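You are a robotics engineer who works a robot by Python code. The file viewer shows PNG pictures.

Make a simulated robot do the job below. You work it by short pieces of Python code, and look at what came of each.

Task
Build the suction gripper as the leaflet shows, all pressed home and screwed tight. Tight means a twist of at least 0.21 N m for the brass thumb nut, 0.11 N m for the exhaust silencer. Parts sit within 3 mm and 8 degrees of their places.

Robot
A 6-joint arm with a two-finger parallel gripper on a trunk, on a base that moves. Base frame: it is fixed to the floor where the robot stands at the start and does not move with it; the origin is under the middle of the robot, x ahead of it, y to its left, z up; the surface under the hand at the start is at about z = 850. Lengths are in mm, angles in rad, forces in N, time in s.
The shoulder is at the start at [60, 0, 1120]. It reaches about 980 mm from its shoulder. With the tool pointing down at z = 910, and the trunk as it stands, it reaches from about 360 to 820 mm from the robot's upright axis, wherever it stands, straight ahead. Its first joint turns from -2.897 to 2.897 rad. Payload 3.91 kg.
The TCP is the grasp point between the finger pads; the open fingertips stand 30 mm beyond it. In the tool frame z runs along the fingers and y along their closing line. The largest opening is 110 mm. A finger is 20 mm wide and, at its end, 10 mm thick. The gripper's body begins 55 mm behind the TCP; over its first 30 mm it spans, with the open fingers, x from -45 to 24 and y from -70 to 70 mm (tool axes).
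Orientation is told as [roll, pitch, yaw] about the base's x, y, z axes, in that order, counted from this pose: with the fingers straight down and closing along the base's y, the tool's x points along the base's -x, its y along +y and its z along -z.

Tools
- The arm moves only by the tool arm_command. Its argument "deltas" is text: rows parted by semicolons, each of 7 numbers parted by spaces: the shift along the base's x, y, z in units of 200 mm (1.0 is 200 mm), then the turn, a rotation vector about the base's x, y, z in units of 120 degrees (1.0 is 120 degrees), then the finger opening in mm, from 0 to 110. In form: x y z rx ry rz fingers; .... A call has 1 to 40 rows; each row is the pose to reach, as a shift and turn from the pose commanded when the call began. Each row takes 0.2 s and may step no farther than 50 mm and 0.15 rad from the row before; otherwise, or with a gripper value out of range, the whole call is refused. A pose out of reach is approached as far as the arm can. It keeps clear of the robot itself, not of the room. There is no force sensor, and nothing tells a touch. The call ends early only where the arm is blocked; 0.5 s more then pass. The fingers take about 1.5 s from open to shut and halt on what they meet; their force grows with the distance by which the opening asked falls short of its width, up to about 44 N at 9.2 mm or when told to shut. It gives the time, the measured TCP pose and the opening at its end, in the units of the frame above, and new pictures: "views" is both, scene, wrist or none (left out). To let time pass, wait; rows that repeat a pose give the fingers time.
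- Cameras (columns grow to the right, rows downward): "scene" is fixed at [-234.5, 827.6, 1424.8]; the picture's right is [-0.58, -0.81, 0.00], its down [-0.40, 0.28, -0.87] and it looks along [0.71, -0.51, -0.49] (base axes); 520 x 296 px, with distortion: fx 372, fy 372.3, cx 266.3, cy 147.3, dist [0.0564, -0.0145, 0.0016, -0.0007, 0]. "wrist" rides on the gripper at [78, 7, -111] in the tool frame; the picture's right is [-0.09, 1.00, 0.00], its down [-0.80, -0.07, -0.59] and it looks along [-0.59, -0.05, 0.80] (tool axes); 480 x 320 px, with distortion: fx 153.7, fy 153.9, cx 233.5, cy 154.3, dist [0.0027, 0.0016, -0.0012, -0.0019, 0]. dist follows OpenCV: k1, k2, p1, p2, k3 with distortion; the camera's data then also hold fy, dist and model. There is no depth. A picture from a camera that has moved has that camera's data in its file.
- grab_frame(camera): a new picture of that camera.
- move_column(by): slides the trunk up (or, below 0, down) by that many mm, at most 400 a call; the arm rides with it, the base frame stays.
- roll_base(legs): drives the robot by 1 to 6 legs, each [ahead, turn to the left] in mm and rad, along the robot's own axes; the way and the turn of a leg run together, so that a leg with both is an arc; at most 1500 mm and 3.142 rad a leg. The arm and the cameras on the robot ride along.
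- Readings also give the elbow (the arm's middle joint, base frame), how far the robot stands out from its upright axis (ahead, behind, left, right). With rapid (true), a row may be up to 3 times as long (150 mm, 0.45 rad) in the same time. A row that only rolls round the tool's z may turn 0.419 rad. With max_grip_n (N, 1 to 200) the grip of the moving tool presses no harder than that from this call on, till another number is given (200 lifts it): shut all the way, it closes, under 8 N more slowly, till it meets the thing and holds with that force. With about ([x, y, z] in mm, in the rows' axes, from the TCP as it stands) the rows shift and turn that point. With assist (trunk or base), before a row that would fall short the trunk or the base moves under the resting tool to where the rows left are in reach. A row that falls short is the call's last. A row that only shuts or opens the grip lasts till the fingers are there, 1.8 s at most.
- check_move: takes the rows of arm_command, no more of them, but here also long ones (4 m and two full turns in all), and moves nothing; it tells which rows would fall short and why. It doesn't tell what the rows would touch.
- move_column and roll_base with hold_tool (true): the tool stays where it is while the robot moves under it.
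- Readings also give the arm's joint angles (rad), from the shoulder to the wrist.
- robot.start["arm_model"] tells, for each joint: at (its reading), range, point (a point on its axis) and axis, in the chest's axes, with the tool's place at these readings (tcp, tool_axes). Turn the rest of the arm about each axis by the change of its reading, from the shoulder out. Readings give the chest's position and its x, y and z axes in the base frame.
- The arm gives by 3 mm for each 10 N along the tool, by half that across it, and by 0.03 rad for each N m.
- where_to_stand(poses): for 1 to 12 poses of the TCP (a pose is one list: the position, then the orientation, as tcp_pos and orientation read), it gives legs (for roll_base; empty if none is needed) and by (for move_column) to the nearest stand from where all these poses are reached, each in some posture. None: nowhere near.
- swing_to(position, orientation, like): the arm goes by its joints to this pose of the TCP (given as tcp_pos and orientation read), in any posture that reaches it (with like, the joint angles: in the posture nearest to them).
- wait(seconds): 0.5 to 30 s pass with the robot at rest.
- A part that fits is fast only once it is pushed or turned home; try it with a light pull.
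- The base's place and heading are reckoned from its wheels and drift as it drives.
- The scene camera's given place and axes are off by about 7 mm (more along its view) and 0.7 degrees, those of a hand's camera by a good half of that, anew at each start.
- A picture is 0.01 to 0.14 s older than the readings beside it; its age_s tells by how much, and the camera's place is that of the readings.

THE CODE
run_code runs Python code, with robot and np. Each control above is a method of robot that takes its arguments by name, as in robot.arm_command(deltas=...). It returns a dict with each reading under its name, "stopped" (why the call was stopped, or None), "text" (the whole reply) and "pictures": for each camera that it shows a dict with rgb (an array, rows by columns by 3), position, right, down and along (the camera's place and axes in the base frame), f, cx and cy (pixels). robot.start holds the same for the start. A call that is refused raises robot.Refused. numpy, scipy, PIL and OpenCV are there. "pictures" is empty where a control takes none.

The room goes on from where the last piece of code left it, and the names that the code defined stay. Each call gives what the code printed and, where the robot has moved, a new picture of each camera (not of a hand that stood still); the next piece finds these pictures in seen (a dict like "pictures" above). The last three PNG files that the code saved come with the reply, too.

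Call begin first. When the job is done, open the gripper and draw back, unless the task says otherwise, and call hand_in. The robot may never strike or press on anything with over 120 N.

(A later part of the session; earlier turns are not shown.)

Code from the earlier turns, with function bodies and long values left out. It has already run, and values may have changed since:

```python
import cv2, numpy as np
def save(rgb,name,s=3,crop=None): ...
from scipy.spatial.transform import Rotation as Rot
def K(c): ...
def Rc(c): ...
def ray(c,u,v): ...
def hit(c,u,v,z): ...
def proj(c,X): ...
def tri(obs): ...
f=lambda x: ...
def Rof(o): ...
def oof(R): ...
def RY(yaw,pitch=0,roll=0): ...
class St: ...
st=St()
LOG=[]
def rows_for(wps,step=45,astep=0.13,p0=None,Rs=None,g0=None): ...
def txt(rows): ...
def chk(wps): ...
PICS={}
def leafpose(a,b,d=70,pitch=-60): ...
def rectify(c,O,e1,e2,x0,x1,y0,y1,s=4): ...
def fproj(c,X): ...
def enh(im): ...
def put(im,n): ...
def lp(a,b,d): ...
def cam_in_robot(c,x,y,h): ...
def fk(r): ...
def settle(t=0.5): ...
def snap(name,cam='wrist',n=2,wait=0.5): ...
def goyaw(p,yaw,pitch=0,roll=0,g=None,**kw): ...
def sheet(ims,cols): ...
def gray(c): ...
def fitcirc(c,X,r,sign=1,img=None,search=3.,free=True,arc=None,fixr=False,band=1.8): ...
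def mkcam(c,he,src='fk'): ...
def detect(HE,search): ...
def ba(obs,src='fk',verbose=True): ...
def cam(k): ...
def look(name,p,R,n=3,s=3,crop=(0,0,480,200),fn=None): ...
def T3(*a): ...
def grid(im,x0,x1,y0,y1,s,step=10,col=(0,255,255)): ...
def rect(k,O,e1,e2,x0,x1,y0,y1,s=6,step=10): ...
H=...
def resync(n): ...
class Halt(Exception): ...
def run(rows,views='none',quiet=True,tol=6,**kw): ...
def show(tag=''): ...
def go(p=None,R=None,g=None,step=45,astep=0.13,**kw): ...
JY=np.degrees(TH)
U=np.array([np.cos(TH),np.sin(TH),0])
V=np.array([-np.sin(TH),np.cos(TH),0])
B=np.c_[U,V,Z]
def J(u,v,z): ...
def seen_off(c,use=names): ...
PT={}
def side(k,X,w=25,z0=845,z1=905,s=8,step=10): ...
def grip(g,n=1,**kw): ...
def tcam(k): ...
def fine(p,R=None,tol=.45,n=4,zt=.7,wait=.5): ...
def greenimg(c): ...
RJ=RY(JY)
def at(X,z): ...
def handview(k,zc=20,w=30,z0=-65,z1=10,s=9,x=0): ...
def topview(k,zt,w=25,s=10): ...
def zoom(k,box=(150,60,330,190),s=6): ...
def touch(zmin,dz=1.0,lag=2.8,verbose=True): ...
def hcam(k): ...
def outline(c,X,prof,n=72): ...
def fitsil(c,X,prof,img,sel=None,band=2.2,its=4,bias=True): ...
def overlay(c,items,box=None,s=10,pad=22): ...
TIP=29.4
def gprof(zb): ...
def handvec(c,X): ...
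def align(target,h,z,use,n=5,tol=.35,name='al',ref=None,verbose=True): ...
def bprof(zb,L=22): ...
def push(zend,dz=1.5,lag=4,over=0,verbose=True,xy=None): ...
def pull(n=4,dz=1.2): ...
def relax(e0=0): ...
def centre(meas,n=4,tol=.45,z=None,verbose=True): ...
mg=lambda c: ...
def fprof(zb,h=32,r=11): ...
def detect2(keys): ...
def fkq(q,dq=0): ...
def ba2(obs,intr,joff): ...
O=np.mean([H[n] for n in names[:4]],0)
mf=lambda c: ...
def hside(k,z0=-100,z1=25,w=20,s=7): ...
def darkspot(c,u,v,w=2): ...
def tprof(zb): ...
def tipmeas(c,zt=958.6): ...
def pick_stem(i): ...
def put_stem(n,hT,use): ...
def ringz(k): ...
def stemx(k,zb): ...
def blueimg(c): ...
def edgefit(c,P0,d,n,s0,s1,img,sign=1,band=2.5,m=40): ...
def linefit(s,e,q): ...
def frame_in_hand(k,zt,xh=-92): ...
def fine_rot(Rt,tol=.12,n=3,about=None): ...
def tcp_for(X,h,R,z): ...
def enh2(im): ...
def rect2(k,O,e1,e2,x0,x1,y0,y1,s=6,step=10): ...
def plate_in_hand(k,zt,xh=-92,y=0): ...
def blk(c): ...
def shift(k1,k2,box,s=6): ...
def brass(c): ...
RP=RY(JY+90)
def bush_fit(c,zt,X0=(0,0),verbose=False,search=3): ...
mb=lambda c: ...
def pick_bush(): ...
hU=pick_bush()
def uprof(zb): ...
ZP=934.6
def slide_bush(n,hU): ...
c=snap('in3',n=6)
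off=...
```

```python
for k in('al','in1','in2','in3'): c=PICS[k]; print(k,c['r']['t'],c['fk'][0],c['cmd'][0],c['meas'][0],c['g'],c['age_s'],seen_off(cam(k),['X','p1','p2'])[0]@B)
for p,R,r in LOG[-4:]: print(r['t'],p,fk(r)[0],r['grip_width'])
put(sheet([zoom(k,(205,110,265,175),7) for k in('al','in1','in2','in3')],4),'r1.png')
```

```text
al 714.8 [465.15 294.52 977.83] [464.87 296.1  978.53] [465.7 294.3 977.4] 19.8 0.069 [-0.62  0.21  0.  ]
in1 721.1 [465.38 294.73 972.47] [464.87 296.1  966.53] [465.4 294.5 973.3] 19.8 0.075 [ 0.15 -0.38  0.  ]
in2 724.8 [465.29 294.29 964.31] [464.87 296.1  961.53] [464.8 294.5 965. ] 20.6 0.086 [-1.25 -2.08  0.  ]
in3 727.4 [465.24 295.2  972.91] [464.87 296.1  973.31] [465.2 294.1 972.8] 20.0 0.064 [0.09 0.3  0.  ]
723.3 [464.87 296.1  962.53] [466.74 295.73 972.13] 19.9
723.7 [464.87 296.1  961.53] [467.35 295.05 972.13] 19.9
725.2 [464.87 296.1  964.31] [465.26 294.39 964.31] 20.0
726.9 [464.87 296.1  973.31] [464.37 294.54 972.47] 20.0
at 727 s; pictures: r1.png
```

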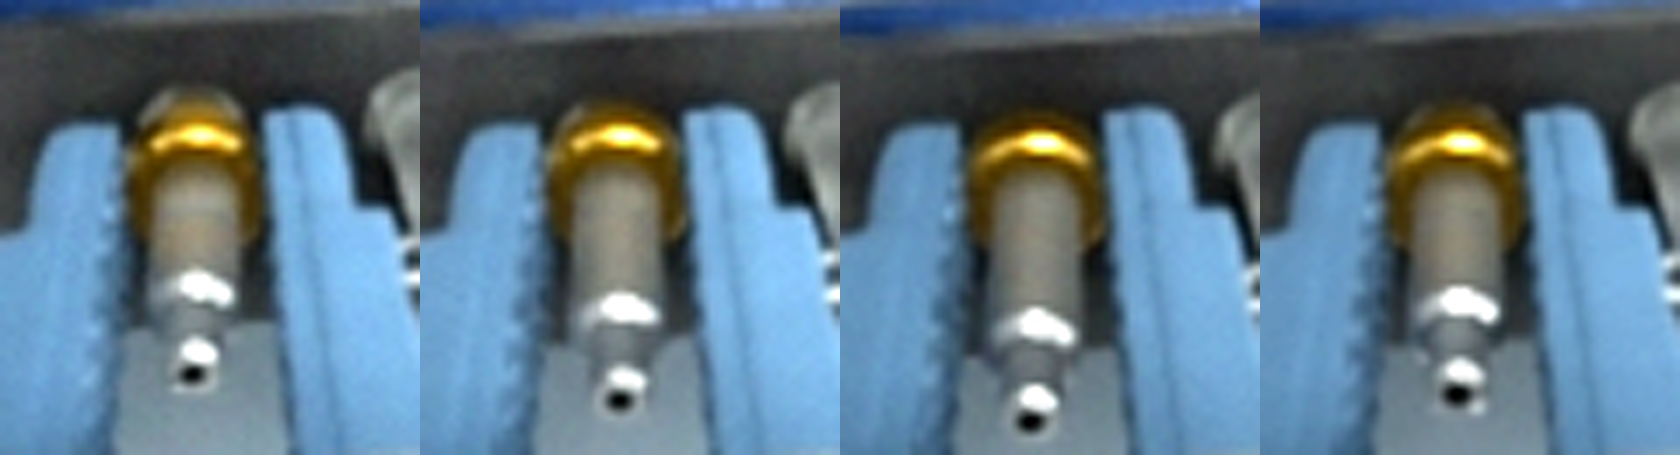

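```python
def wiggle(r=1.0,n=8,turns=1):
    p0=st.p.copy(); out=[]
    for i in range(n*turns):
        a=2*np.pi*i/n; go(p0+r*(np.cos(a)*U+np.sin(a)*V),tol=25); out.append('%.1f'%fk(st.last)[0][2])
    go(p0,tol=25); settle(); z=fk(st.last)[0][2]; print('wiggle',' '.join(out),'->',z.round(1)); return z
z,l=push(963.5,dz=1.2,lag=3.5)
if z>966:
    z=wiggle(1.2)
c=snap('in4',n=3); show()
put(sheet([zoom(k,(205,110,265,175),9) for k in('in3','in4')],4),'r1.png')
```

```text
push z(lag|du,dv): 972.5(0.8|0.7,-0.4) 971.6(1.1|-0.3,-0.2) 969.2(-0.1|0.0,-0.4) 967.6(-0.5|0.0,-0.6) 966.4(-0.5|0.4,-0.4) 964.9(-0.8|-0.4,-1.2) 964.9(0.4|0.0,-0.4) 964.3(1.0|0.2,-0.4) 963.5(1.4|-0.1,-0.7) -> z 963.49 lag 1.4 g 20.0
 t 732.9 fk [465.32 294.5  963.49] err [ 0.45 -1.6   0.98] rot [-0.    0.02 -0.09] g 20.0
at 733 s; pictures: scene, wrist
```

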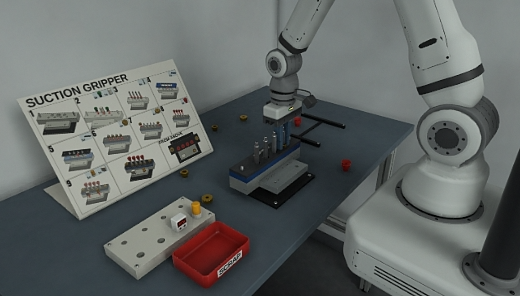

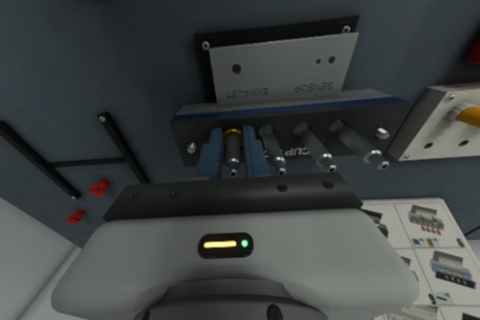

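```python
def press_bush(n,lag=8):
    grip(26); go(st.p+[0,0,15],step=6,tol=8); grip(14.5)
    fine(at(H[n]-.3*V,976),tol=.7,n=3); z,l=push(965,dz=1.5,lag=lag); print('bush top',z-TIP)
    relax(); return z-TIP
relax(); press_bush('s1')
c=snap('in5',n=3)
grip(22); go(st.p+[0,0,20],step=8); go(at(st.p,1045),step=15); snap('o1',n=3)
put(sheet([zoom('in5',(205,100,285,175),9),zoom('o1',(205,75,285,150),9)],2),'r1.png')
```

```text
push z(lag|du,dv): 973.7(-0.1|-0.2,0.0) 972.9(0.6|0.2,0.6) 972.9(2.1|0.2,0.6) 972.9(3.6|0.6,0.6) 972.9(5.1|0.6,0.6) 972.5(6.2|0.8,0.6) 972.5(7.7|0.8,0.6) 972.5(9.2|0.8,0.6) -> z 972.50 lag 9.2 g 14.8
bush top 943.1044745702237
at 748 s; pictures: scene, wrist, r1.png
```

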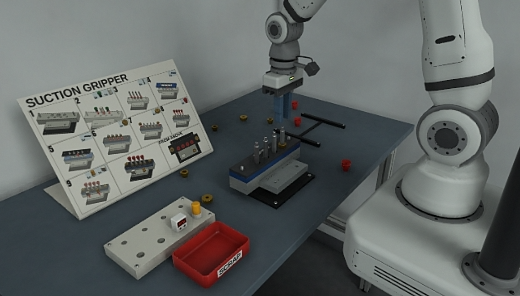

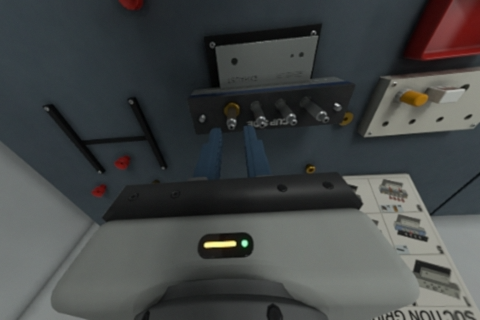

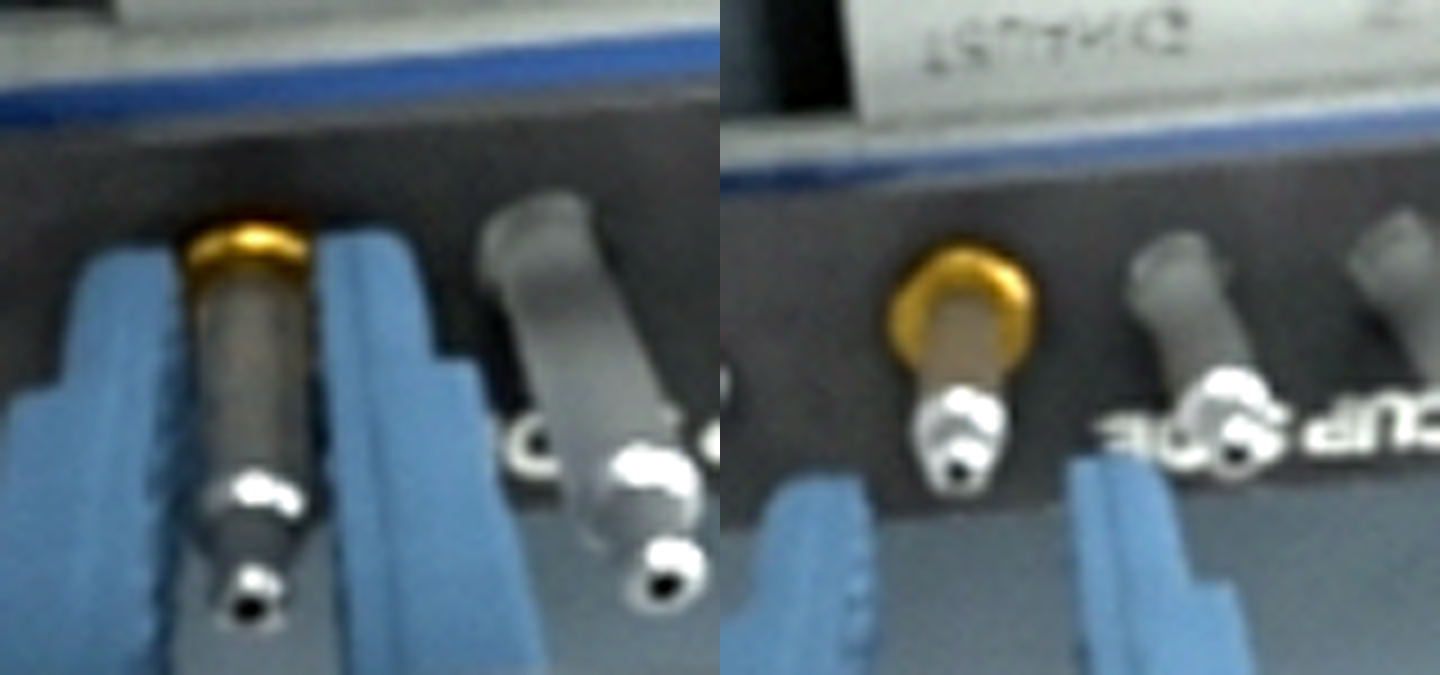

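```python
print('leaflet BR',T3(('m1',1108,171),('m0',574,411),('m2',1405,293)),'BL',hit(cam('m0'),f(1322),f(375),857))
def fetch_bush(X,R,via=None):
    go(at(st.p,max(st.p[2],1050)),g=36)
    if via is not None: go(at(via,1050),R)
    go(at(X,1050 if via is None else 1000),R); go(at(X,913),step=25)
    return pick_bush()
def seat_bush(n,hU):
    zs=ZP-7-hU[2]
    z,l=push(zs+.3,dz=1.2,lag=3)
    for r in(1.0,1.6,2.2):
        if z<zs+3: break
        z=wiggle(r)
        z,l=push(zs+.3,dz=1.0,lag=1.2)
    print('seat',zs,'z',z)
    if z>zs+2: raise Halt('bush caught')
    relax(); t=press_bush(n,lag=7)
    grip(22); go(st.p+[0,0,20],step=8); go(at(st.p,1050),step=15); snap('o1',n=3)
hU=fetch_bush(PT['bA'],RJ); hU[1]=.25; print(hU)
put(sheet([overlay(hcam(k),[(hU,uprof(hU[2]))]) for k in('ha','hb')],2),'r1.png')
```

```text
leaflet BR (array([680.18, 400.21, 853.95]), [[-1.6, 0.1], [0.2, -0.6], [1.5, 0.8]]) BL [568.89 806.69 857.  ]
  bore [ -0.68   1.92 -47.33] 5.91 0.07 rim [ -1.2    2.29 -47.63] 11.09 0.21
centre 0 [-0.68  1.92] z 913.9
  bore [  0.02   0.32 -46.44] 5.92 0.07 rim [ -0.59   0.67 -46.74] 11.06 0.11
centre 1 [0.02 0.32] z 913.0
  bore [  0.51   0.37 -21.88] 5.94 0.09 rim [  0.22   0.66 -22.18] 11.05 0.29
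centre 0 [0.51 0.37] z 888.5
 t 756.7 fk [601.34 528.66 887.51] err [-0.47 -2.78 -1.26] rot [-0.07  0.11 -0.09] g 20.0
  bore [ -0.21   0.22 -20.91] 5.86 0.19 rim [ -0.39   0.25 -21.21] 11.06 0.4
  bore [ -1.94   0.62 -20.91] 7.35 0.7 rim [ -2.21   0.64 -21.21] 9.42 0.41
 t 759.1 fk [601.37 528.68 927.55] err [-0.44 -2.76 -1.21] rot [-0.04  0.06 -0.09] g 20.0
[ -1.94   0.25 -36.91]
at 759 s; pictures: scene, wrist, r1.png
```

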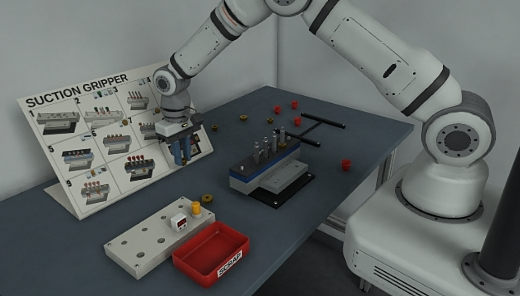

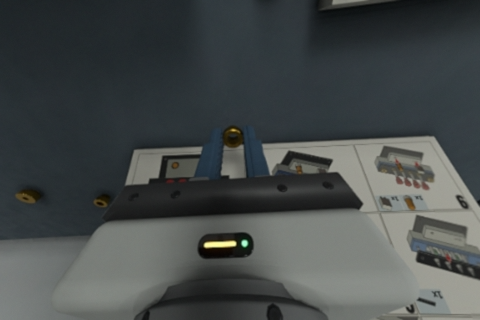

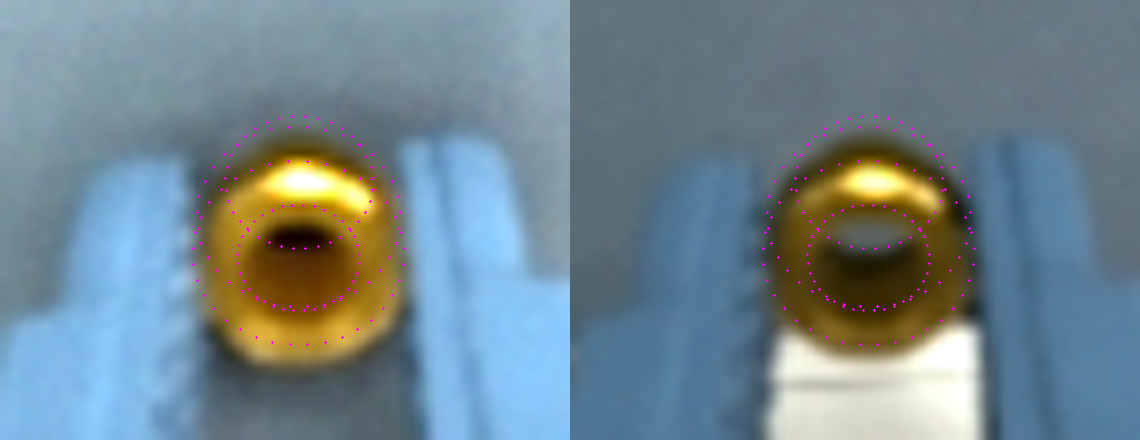

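```python
def pick_bush():
    centre(mb,n=2,tol=.8); go(at(st.p,st.p[2]-(fk(st.last)[0][2]-889)),step=8); h,c=centre(mb,z=889,tol=.6,n=3)
    grip(0,max_grip_n=200); c=snap('ha',n=3); show(); zt=866.6-c['fk'][0][2]; h=bush_fit(c,zt,verbose=True)
    if not 19<st.last['grip_width']<22.5: raise Halt('grip')
    go(st.p+[0,0,10],step=4); go(st.p+[0,0,30],step=12); c=snap('hb',n=4)
    return np.array([h[0],.25,zt-16])
hU[0]=-.15
slide_bush('s4',hU); seat_bush('s4',hU)
put(zoom('o1',(130,60,310,160),7),'r1.png')
```

```text
align 0 n 3 off [ 0.21 -0.03] err [0.34 0.98] z 1034.3 rot [ 0.02 -0.03 -0.09]
align 1 n 3 off [ 0.15 -0.12] err [0.29 0.89] z 1034.3 rot [ 0.02 -0.03 -0.09]
align 2 n 3 off [-0.53  0.21] err [-0.27 -0.47] z 1033.8 rot [-0.01  0.01 -0.09]
align 3 n 3 off [-0.49  0.24] err [-0.23 -0.44] z 1033.8 rot [-0.01  0.01 -0.09]
push z(lag|du,dv): 1031.7(-0.1|-0.6,-0.1) 1029.5(-0.3|-0.9,-0.2) 1027.9(0.1|-0.4,-1.0) 1026.1(0.3|-1.2,-1.1) 1024.0(0.2|-0.7,-1.0) 1021.5(-0.3|0.2,-1.1) 1020.6(0.8|-0.0,-0.9) 1017.8(0.0|-0.1,-0.9) 1016.0(0.3|0.1,-0.8) 1013.3(-0.4|-0.8,-1.0) 1012.1(0.3|-0.5,-1.0) 1009.8(-0.0|-0.0,-1.1) -> z 1009.75 lag -0.0 g 20.0
push z(lag|du,dv): 1005.3(-0.4|-1.0,-1.1) 1001.7(-0.1|-1.3,0.3) 996.6(-1.1|-1.6,0.3) 994.0(0.3|-1.7,0.2) 991.1(1.4|-0.2,-0.3) 985.8(0.1|-0.7,-0.2) 982.0(0.3|-1.0,-0.2) 977.8(0.1|-1.1,-0.5) -> z 977.83 lag 0.1 g 20.0
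align 0 n 3 off [-1.29  0.18] err [0.3  0.67] z 977.8 rot [-0.07  0.11 -0.09]
align 1 n 3 off [-0.46  0.33] err [-0.47 -0.14] z 977.9 rot [-0.06 -0.02  0.01]
push z(lag|du,dv): 977.0(0.3|-0.5,0.7) 975.4(-0.1|-0.5,0.8) 975.4(1.1|-0.5,0.8) 972.4(-0.7|-0.5,0.8) 972.4(0.5|-0.1,0.8) 971.6(0.9|0.0,0.9) 969.5(0.0|-0.3,0.7) 968.3(-0.0|0.7,1.0) 967.0(-0.1|0.2,0.1) 966.8(0.8|0.0,0.2) 965.1(0.4|0.1,0.0) 964.7(1.2|-0.1,0.2) -> z 964.67 lag 1.2 g 20.0
seat 964.5072684131486 z 964.6748903678764
push z(lag|du,dv): 974.7(-0.2|0.6,0.1) 973.4(0.1|0.4,0.1) 973.4(1.6|1.0,1.1) 973.4(3.1|1.1,0.8) 973.4(4.6|1.5,0.9) 972.6(5.3|1.4,0.9) 972.6(6.8|1.4,1.1) 972.6(8.3|1.5,0.3) -> z 972.61 lag 8.3 g 14.2
bush top 943.2056585247569
at 803 s; pictures: scene, wrist, r1.png
```

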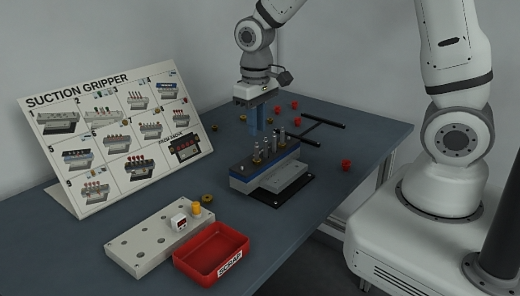

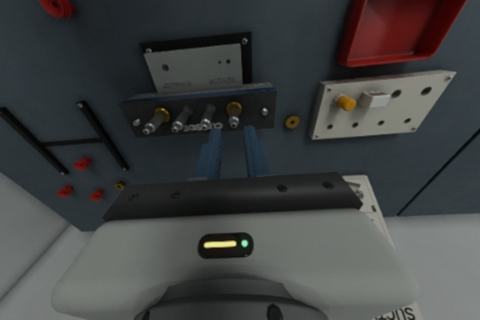

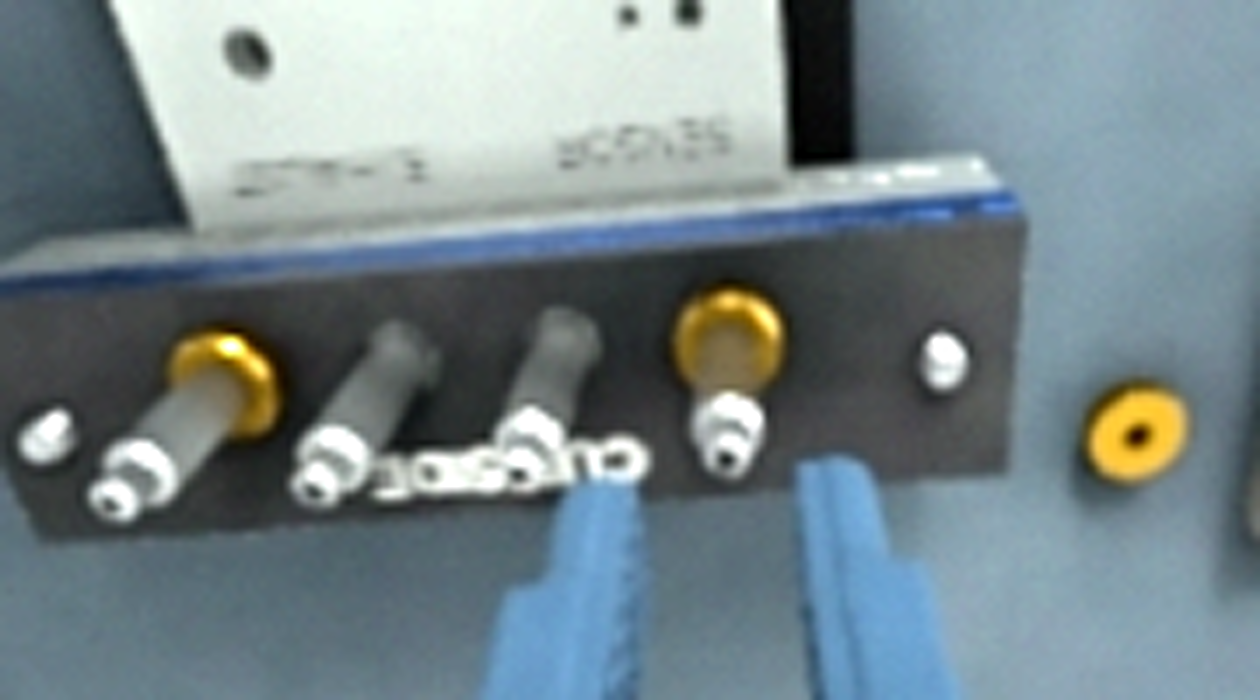

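```python
hU=fetch_bush(PT['bB'],RJ,via=J(60,-60,0)); print(hU)
a=[overlay(hcam(k),[(hU,uprof(hU[2]))]) for k in('ha','hb')]
slide_bush('s2',hU); seat_bush('s2',hU)
put(sheet(a,2),'r2.png'); put(zoom('o1',(150,60,330,160),7),'r1.png')
```

```text
bore [  1.28   1.39 -46.18] 5.86 0.07 rim [  0.83   1.7  -46.48] 11.12 0.23
centre 0 [1.28 1.39] z 912.8
  bore [ -0.13   0.43 -45.44] 5.9 0.07 rim [ -0.66   0.68 -45.74] 11.1 0.16
centre 1 [-0.13  0.43] z 912.0
  bore [ -0.47   0.   -22.68] 5.95 0.09 rim [ -0.94  -0.01 -22.98] 11.05 0.35
centre 0 [-0.47  0.  ] z 889.3
 t 812.8 fk [748.45 137.28 889.91] err [ 0.   -0.56 -0.05] rot [-0.08  0.08 -0.02] g 20.0
  bore [ -0.75   0.16 -23.31] 5.97 0.15 rim [ -1.29   0.34 -23.61] 10.98 0.35
[ -0.75   0.25 -39.31]
align 0 n 3 off [-0.61 -0.15] err [1.61 1.58] z 1036.1 rot [-0.12  0.1   0.  ]
align 1 n 3 off [-0.09 -0.11] err [ 0.59 -0.49] z 1036.0 rot [-0.1   0.04  0.  ]
align 2 n 3 off [0.47 0.01] err [-0.14  0.38] z 1036.8 rot [-0.06 -0.06  0.  ]
push z(lag|du,dv): 1034.6(-0.2|-0.6,-0.0) 1033.4(0.6|0.1,0.0) 1030.7(-0.1|0.6,0.0) 1028.9(0.1|0.2,0.0) 1026.3(-0.5|0.2,0.0) 1024.7(-0.1|-0.3,-0.8) 1023.0(0.2|-0.5,-0.8) 1021.4(0.6|0.3,-0.8) 1018.3(-0.5|-0.5,0.8) 1016.2(-0.6|-0.2,0.8) 1013.5(-1.3|0.1,0.8) -> z 1014.34 lag -0.4 g 20.0
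push z(lag|du,dv): 1009.7(-0.6|0.0,0.0) 1006.4(0.0|0.6,-0.8) 1001.8(-0.5|-1.1,-1.7) 998.1(-0.2|-0.8,-0.8) 994.0(-0.4|-0.5,-0.8) 990.0(-0.3|0.1,-0.8) 986.3(-0.0|0.1,-0.8) 981.3(-1.0|0.1,-0.8) 978.0(-0.3|-0.0,-0.8) -> z 978.01 lag -0.3 g 20.0
align 0 n 3 off [ 0.08 -0.13] err [-1.18  0.15] z 978.0 rot [-0.06 -0.    0.01]
align 1 n 3 off [-0.53 -0.3 ] err [-0.45  0.86] z 977.3 rot [-0.1   0.1  -0.05]
push z(lag|du,dv): 976.5(0.3|-0.4,1.6) 974.8(-0.1|-0.4,1.6) 974.2(0.4|-0.6,0.8) 973.6(1.0|-0.8,0.8) 973.6(2.2|-0.8,0.7) 973.6(3.4|-0.8,0.7) -> z 973.58 lag 3.4 g 20.0
wiggle 973.6 971.2 971.3 971.3 971.7 971.2 970.5 970.8 -> 970.7
push z(lag|du,dv): 970.3(0.6|-0.1,-0.0) 968.8(0.1|-0.7,-0.7) 969.3(1.6|0.3,-0.7) -> z 968.46 lag 0.7 g 20.0
seat 966.9110485552986 z 968.4588705678037
push z(lag|du,dv): 975.0(0.3|0.4,0.0) 973.4(0.1|0.4,0.0) 972.9(1.2|0.3,0.0) 972.9(2.7|0.7,-0.1) 972.9(4.2|0.7,-0.1) 972.9(5.7|1.1,-0.2) 972.9(7.2|1.5,-0.0) -> z 973.17 lag 7.5 g 14.9
bush top 943.7693090202703
at 863 s; pictures: scene, wrist, r2.png, r1.png
```

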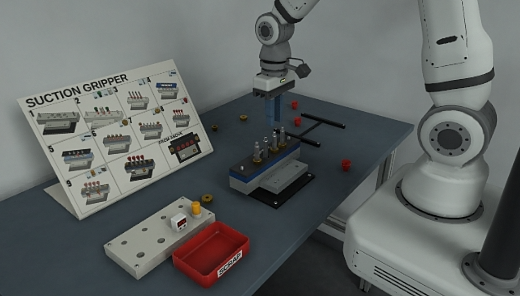

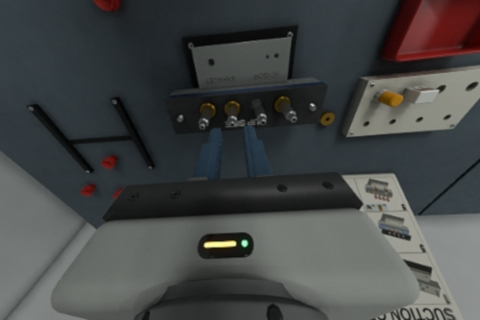

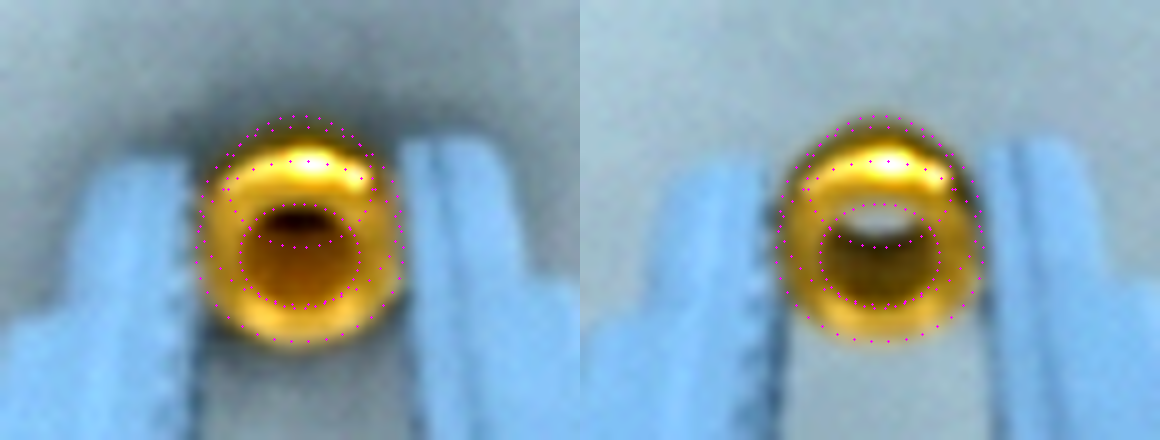

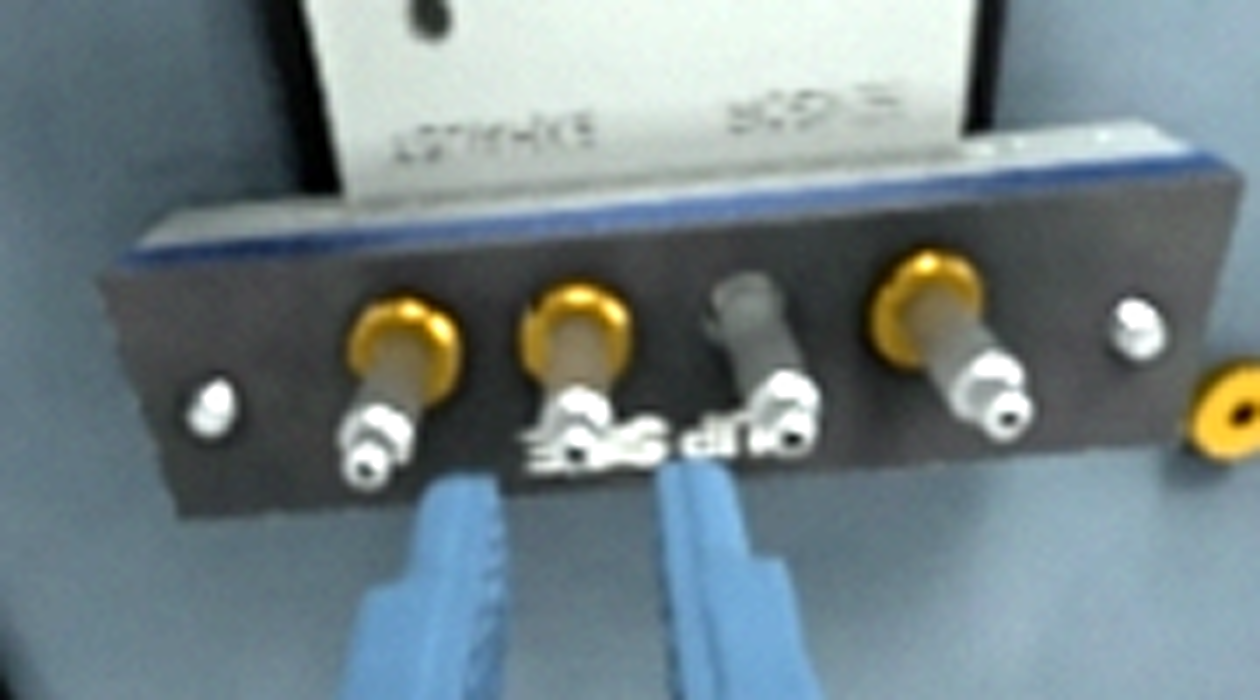

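```python
chk([(at([720,230],1050),RP),(at(PT['bC'],1000),RP),(at(PT['bC'],889),RP)])
hU=fetch_bush(PT['bC'],RP,via=[720,230,0]); print(hU)
a=[overlay(hcam(k),[(hU,uprof(hU[2]))]) for k in('ha','hb')]
go(at([720,230],1000))
slide_bush('s3',hU); seat_bush('s3',hU)
put(sheet(a,2),'r2.png'); put(zoom('o1',(140,60,320,160),7),'r1.png')
```

```text
every row is in reach
  bore [  2.19  -2.31 -46.99] 5.8 0.05 rim [  1.8   -2.13 -47.29] 10.96 0.14
centre 0 [ 2.19 -2.31] z 913.6
  bore [  0.81   0.41 -48.47] 5.9 0.07 rim [  0.12   0.49 -48.77] 11.01 0.14
centre 1 [0.81 0.41] z 915.1
  bore [  0.04   1.61 -20.76] 5.93 0.08 rim [ -0.41   1.61 -21.06] 10.83 0.18
centre 0 [0.04 1.61] z 887.4
  bore [ -0.32   0.5  -21.02] 5.91 0.1 rim [ -0.86   0.56 -21.32] 10.81 0.17
centre 1 [-0.32  0.5 ] z 887.6
  bore [  0.1   -0.79 -23.49] 5.98 0.07 rim [ -0.41  -0.78 -23.79] 10.87 0.29
centre 2 [ 0.1  -0.79] z 890.1
 t 876.9 fk [808.98 326.79 889.66] err [-0.62 -1.82  0.31] rot [ 0.17 -0.07  0.15] g 20.6
  bore [ -0.1    0.15 -23.06] 5.99 0.09 rim [ -0.48   0.14 -23.36] 11.01 0.42
[ -0.1    0.25 -39.06]
align 0 n 3 off [0.37 0.14] err [0.11 1.34] z 1037.6 rot [-0.14  0.02  0.16]
align 1 n 3 off [-0.55 -0.04] err [-0.4  -0.03] z 1036.8 rot [-0.18  0.12  0.1 ]
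push z(lag|du,dv): 1034.4(-0.3|-0.3,-0.9) 1032.5(-0.2|-0.4,-0.1) 1029.9(-0.8|-0.4,-0.0) 1028.7(-0.1|0.4,0.1) 1026.5(-0.2|-0.1,-0.0) 1024.8(0.0|0.1,0.0) 1024.0(1.2|-0.0,0.8) 1021.4(0.7|-1.1,-0.1) 1019.0(0.2|-0.5,-0.0) 1017.7(1.0|0.2,0.1) 1015.1(0.4|0.2,0.1) 1013.2(0.5|0.1,1.7) -> z 1013.56 lag 0.8 g 20.6
push z(lag|du,dv): 1008.5(-1.0|-0.1,-0.0) 1004.5(-1.1|0.2,0.0) 1001.1(-0.4|0.3,0.9) 996.5(-1.1|-0.4,0.8) 992.5(-1.0|-0.0,0.9) 988.7(-0.9|-0.5,-0.0) 985.0(-0.6|-0.1,0.0) 981.0(-0.5|-0.0,0.0) 976.9(-0.7|-0.2,0.0) -> z 976.86 lag -0.7 g 20.6
align 0 n 3 off [-0.57  0.29] err [0.23 0.3 ] z 976.9 rot [-0.16  0.13  0.12]
push z(lag|du,dv): 975.6(-0.0|0.2,0.0) 974.8(0.3|0.6,0.7) 973.5(0.3|-0.1,0.6) 973.5(1.5|0.3,0.9) 972.7(1.9|0.1,0.3) 973.2(3.5|0.7,0.2) -> z 973.16 lag 3.5 g 20.6
wiggle 973.2 973.2 973.2 973.2 972.7 973.1 972.7 973.2 -> 970.0
push z(lag|du,dv): 968.7(-0.3|-0.3,-0.0) 967.3(-0.7|-0.3,-0.0) 967.3(0.3|0.1,-0.6) 966.1(0.1|0.1,-0.6) -> z 966.11 lag 0.1 g 20.6
seat 966.6621144300757 z 966.1070464682452
push z(lag|du,dv): 975.3(0.3|0.2,0.0) 973.6(0.1|0.0,0.0) 972.7(0.7|-1.3,-1.0) 973.2(2.7|0.1,-0.7) 973.2(4.2|0.1,-0.8) 972.7(5.3|0.4,-0.8) 972.7(6.8|0.4,-0.8) 972.3(7.8|-0.0,-0.7) -> z 972.30 lag 7.8 g 14.4
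bush top 942.9010340429944
at 927 s; pictures: scene, wrist, r2.png, r1.png
```

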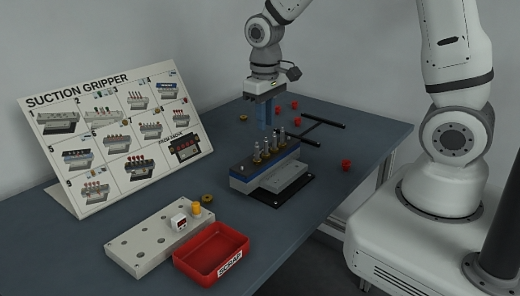

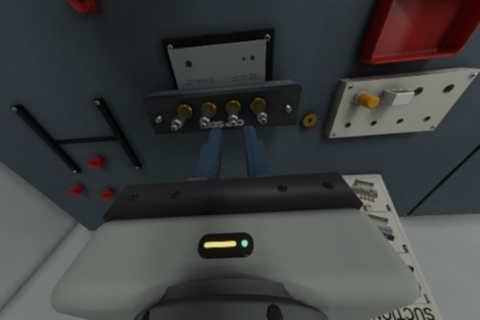

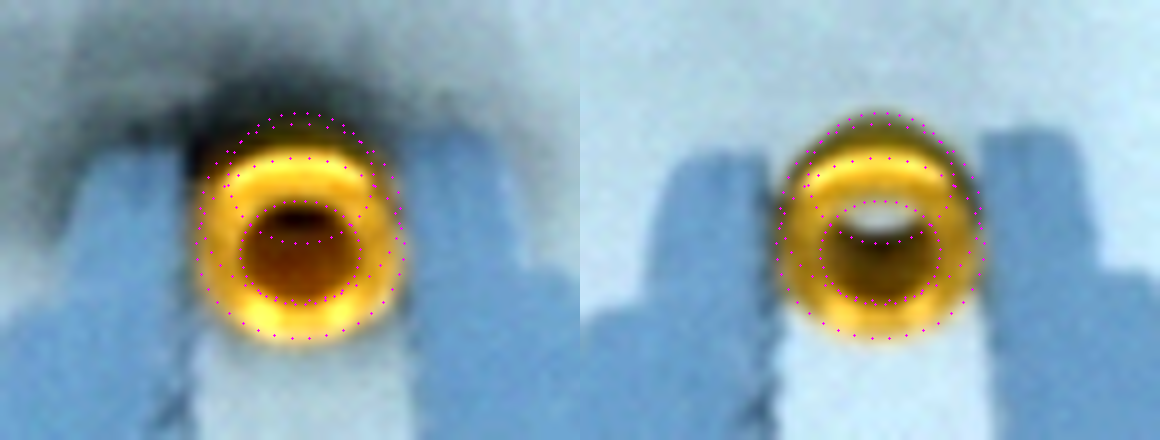

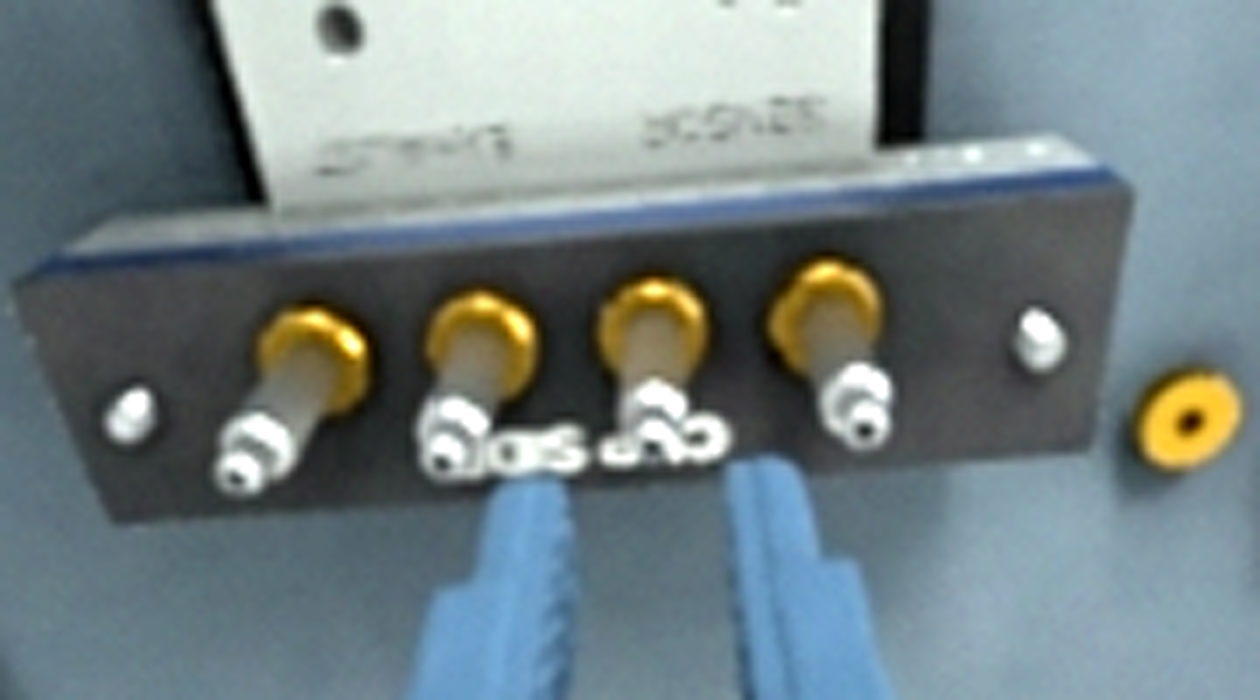

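```python
RM=RY(JY-90)
go(at(st.p,1050),g=42); go(at(PT['nA'],1050),RM); look('n0',at(PT['nA'],915),RM,n=4)
def nut_fit(c,zt,X0=(0,0),verbose=True,search=3):
    hc=hcam(c); img=hc['rgb'][...,0].astype(float)
    X,r,rms,q=fitcirc(hc,[X0[0],X0[1],zt],3.6,img=img,search=search)
    X2,r2,rms2,q2=fitcirc(hc,at(X,zt),13.8,sign=-1,img=img,search=0)
    if verbose: print('  bore',X,round(r,2),round(rms,2),'rim',X2,round(r2,2),round(rms2,2))
    return X[:2]
ob=[]
for k in('n0','k2','ot','b7','k1','touch','st_over','f1'):
    c=cam(k); u,v=fproj(c,PT['nA'])[0]
    if v<8: continue
    X,r,rms,q=fitcirc(c,PT['nA'],3.6,img=c['rgb'][...,0].astype(float)); ob.append((c,*fproj(c,X)[0])); print(k,X,round(r,2),round(rms,2))
X,e=tri(ob); print(X,e); PT['nA']=X
put(sheet([side(k,PT['nA'],w=20,z0=838,z1=878,s=12,step=5) for k in('k1','c13','t1')]+[zoom('n0',(205,95,265,150),8)],2),'r1.png')
```

```text
n0 [461.62 529.33 863.35] 4.01 0.07
k2 [462.08 529.52 863.35] 3.83 0.12
ot [462.53 529.31 863.35] 3.98 0.07
b7 [462.26 529.78 863.35] 3.58 0.1
k1 [463.19 528.29 863.35] 3.62 0.18
touch [463.43 530.71 863.35] 3.68 0.07
st_over [461.86 530.   863.35] 3.64 0.08
[462.04 529.45 864.34] [[0.4, 0.4], [-0.1, -0.1], [-0.4, -0.4], [0.2, -0.0], [0.5, 0.1], [-0.1, -0.5], [-0.0, 0.2]]
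at 932 s; pictures: scene, wrist, r1.png
```

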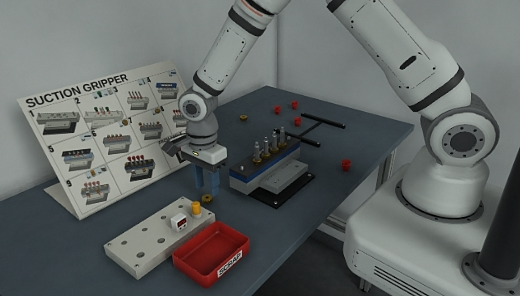

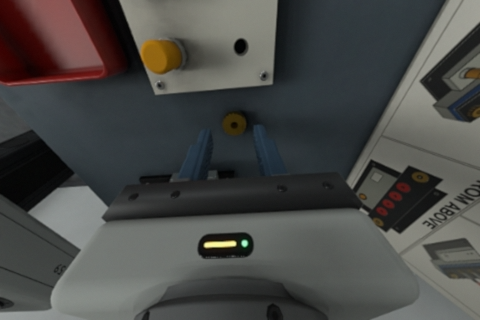

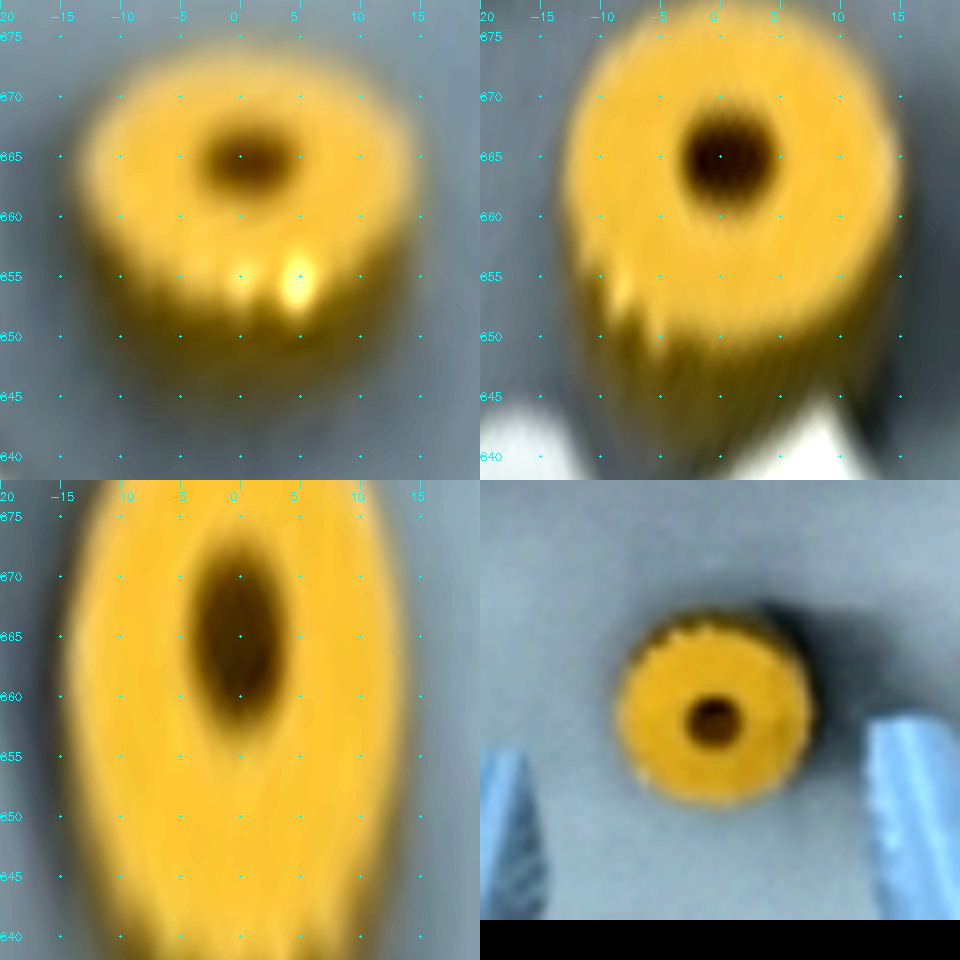

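```python
mn=lambda c: nut_fit(c,864.6-c['fk'][0][2])
def pick_nut():
    centre(mn,n=2,tol=.8); go(at(st.p,st.p[2]-(fk(st.last)[0][2]-883)),step=8); h,c=centre(mn,z=883,tol=.5,n=4)
    grip(0,max_grip_n=200); c=snap('ha',n=3); show(); zt=864.6-c['fk'][0][2]; h=nut_fit(c,zt)
    if not 24<st.last['grip_width']<29: raise Halt('grip')
    go(st.p+[0,0,10],step=4); go(st.p+[0,0,30],step=12); c=snap('hb',n=4); nut_fit(c,zt)
    return np.array([h[0],.25,zt-14])
hN=pick_nut(); print(hN)
def nprof(zb): return [(8,zb),(14,zb+4),(14,zb+14),(4,zb+14)]
a=[overlay(hcam(k),[(hN,nprof(hN[2]))]) for k in('ha','hb')]
SL=J(10,100,942.6); SR=J(10,-100,942.6)
go(at(st.p,1050),step=30); go(at(SL,1050),RJ); zh=945.6-hN[2]; go(at(SL,zh+9),step=15); go(at(SL,zh),step=4)
align(SL,hN,zh,['X','p1','p2'],tol=.4)
a.append(overlay(cam('al'),[(SL,[(3,942.6),(4,ZP)])]))
z,l=push(ZP-hN[2],dz=1,lag=2.2); print('nut bottom',z+hN[2]); snap('in1',n=3)
put(sheet(a,2),'r1.png')
```

```text
bore [ -1.48   1.55 -49.68] 4.01 0.07 rim [ -1.76   1.76 -49.68] 13.66 0.18
centre 0 [-1.48  1.55] z 914.3
  bore [  0.03   0.8  -49.31] 3.98 0.07 rim [  0.09   0.91 -49.31] 13.8 0.22
centre 1 [0.03 0.8 ] z 913.9
  bore [ -1.09   0.05 -18.62] 4.0 0.09 rim [ -1.26  -0.04 -18.62] 13.9 0.22
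centre 0 [-1.09  0.05] z 883.2
  bore [  0.27  -0.24 -19.28] 3.99 0.09 rim [  0.2   -0.3  -19.28] 13.84 0.28
centre 1 [ 0.27 -0.24] z 883.9
  bore [ -0.55   0.41 -18.62] 3.97 0.07 rim [ -0.74   0.44 -18.62] 13.79 0.2
centre 2 [-0.55  0.41] z 883.2
  bore [  0.4    0.85 -18.62] 4.01 0.07 rim [  0.26   0.92 -18.62] 13.92 0.24
centre 3 [0.4  0.85] z 883.2
 t 939.6 fk [461.1  529.27 882.4 ] err [-0.7  -1.99 -0.64] rot [-0.1   0.24  0.04] g 26.4
  bore [  0.14   0.14 -17.8 ] 4.05 0.09 rim [  0.11   0.06 -17.8 ] 13.68 0.36
  bore [  0.25   0.18 -17.8 ] 3.92 0.26 rim [  0.13  -0.12 -17.8 ] 14.06 0.71
[  0.14   0.25 -31.8 ]
align 0 n 3 off [-0.54 -0.14] err [-0.01  1.76] z 977.5 rot [-0.05  0.06  0.2 ]
align 1 n 3 off [0.51 0.5 ] err [-0.06  0.19] z 977.5 rot [ 0.02 -0.03  0.32]
push z(lag|du,dv): 975.3(-1.2|-1.2,0.5) 974.9(-0.7|-0.9,0.6) 974.9(0.3|-0.9,0.6) 974.5(0.9|-0.3,0.8) 973.1(0.6|-0.9,0.6) 971.5(-0.0|-1.1,-0.6) 971.8(1.2|0.2,-0.2) 971.8(2.3|-0.2,-0.3) -> z 971.78 lag 2.3 g 26.3
nut bottom 939.9757227114425
at 956 s; pictures: scene, wrist, r1.png
```

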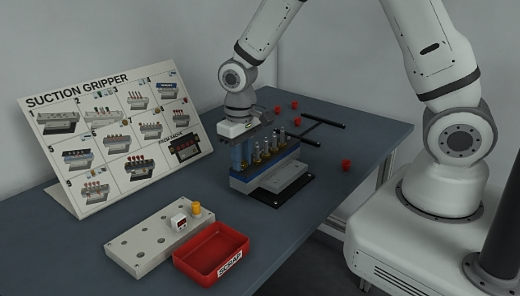

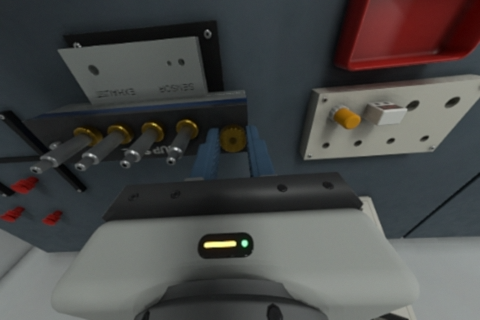

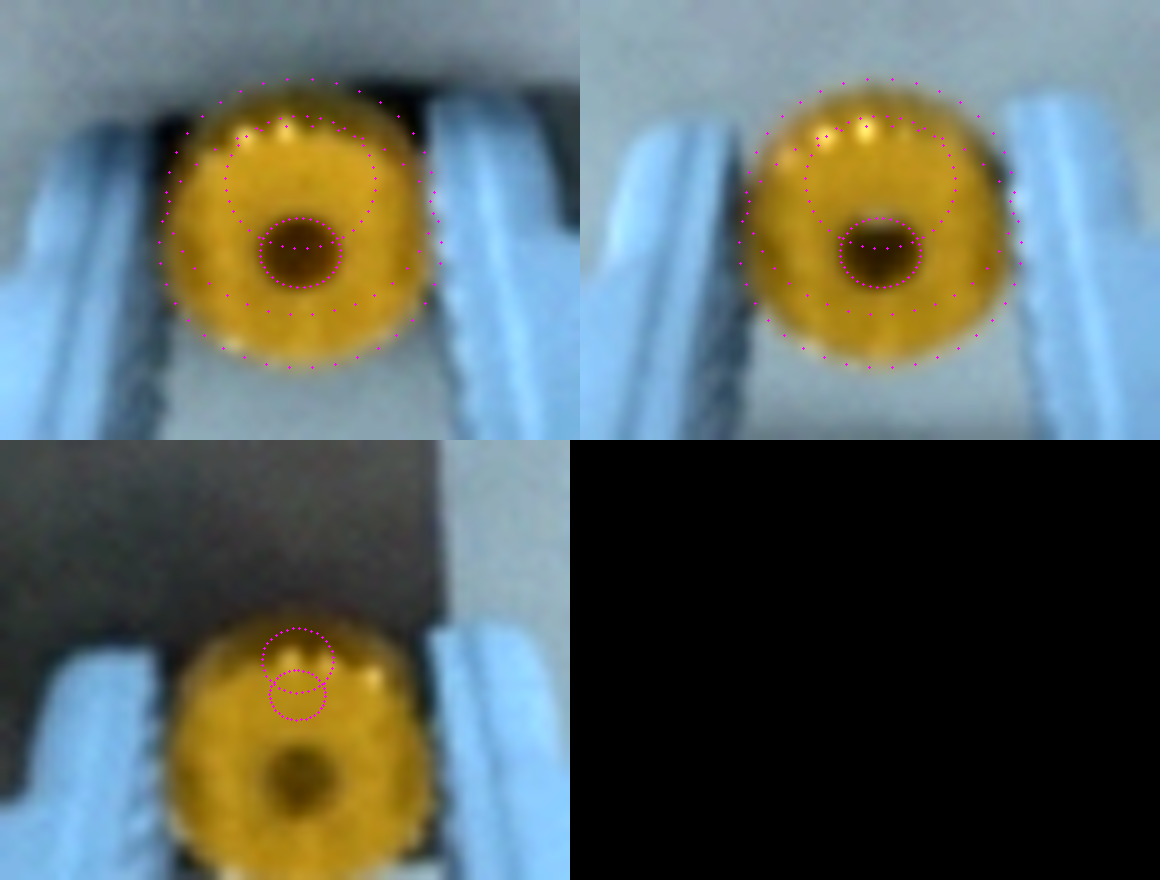

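```python
def yawlag():
    return np.degrees(Rot.from_matrix(fk(st.last)[1]@st.R.T).as_rotvec())[2]
st.yaw=JY
def turn(dyaw,step=.14,dz=0,g=None,**kw):
    n=int(np.ceil(abs(np.radians(dyaw))/step)); R=st.R.copy(); p=st.p.copy()
    rows=[(p+[0,0,dz*i/n],Rot.from_euler('z',np.radians(dyaw)*i/n).as_matrix()@R,st.g if g is None else g) for i in range(1,n+1)]
    r=run(rows,tol=kw.pop('tol',12),**kw); st.yaw+=dyaw; return r
def screw(to,chunk=40,pre=1.8,stoplag=None,step=.14):
    out=[]
    while st.yaw>to+1e-6:
        d=max(-chunk,to-st.yaw); z=fk(st.last)[0][2]; dz=np.clip(z-pre-st.p[2],-1,.5)
        turn(d,dz=dz,step=step); settle(); p=fk(st.last)[0]; e=(p-st.p)@B; yl=yawlag()
        out.append('%d:z%.1f L%.2f (%.1f,%.1f)'%(st.yaw,p[2],yl,e[0],e[1]))
        if stoplag and yl>stoplag: break
    print('screw',' | '.join(out),'g',st.last['grip_width']); return p[2],yl
print('lag0',yawlag(),fk(st.last)[0]-st.p)
go(st.p+[0,0,1.2],tol=10)
turn(190-JY); settle(); show()
z,yl=screw(-125); print('nut bottom',z+hN[2]); snap('in2',n=3)
put(sheet([zoom(k,(200,110,265,170),10) for k in('in1','in2')],2),'r1.png')
```

```text
lag0 0.23908865092692236 [ 0.74 -1.6   2.38]
 t 962.4 fk [429.23 444.83 971.08] err [ 0.28 -0.99  0.47] rot [ 0.01 -0.18  0.16] g 26.2
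screw 150:z970.9 L0.78 (0.2,-0.7) | 110:z970.4 L0.78 (-0.4,-0.8) | 70:z970.2 L0.67 (0.4,-1.5) | 30:z970.2 L0.71 (0.7,-1.0) | -10:z970.0 L0.54 (1.1,-1.6) | -50:z969.6 L0.89 (0.7,-1.6) | -90:z969.2 L0.83 (0.0,-1.2) | -125:z968.7 L0.72 (-0.1,-2.2) g 26.2
nut bottom 936.871471228397
at 977 s; pictures: scene, wrist, r1.png
```

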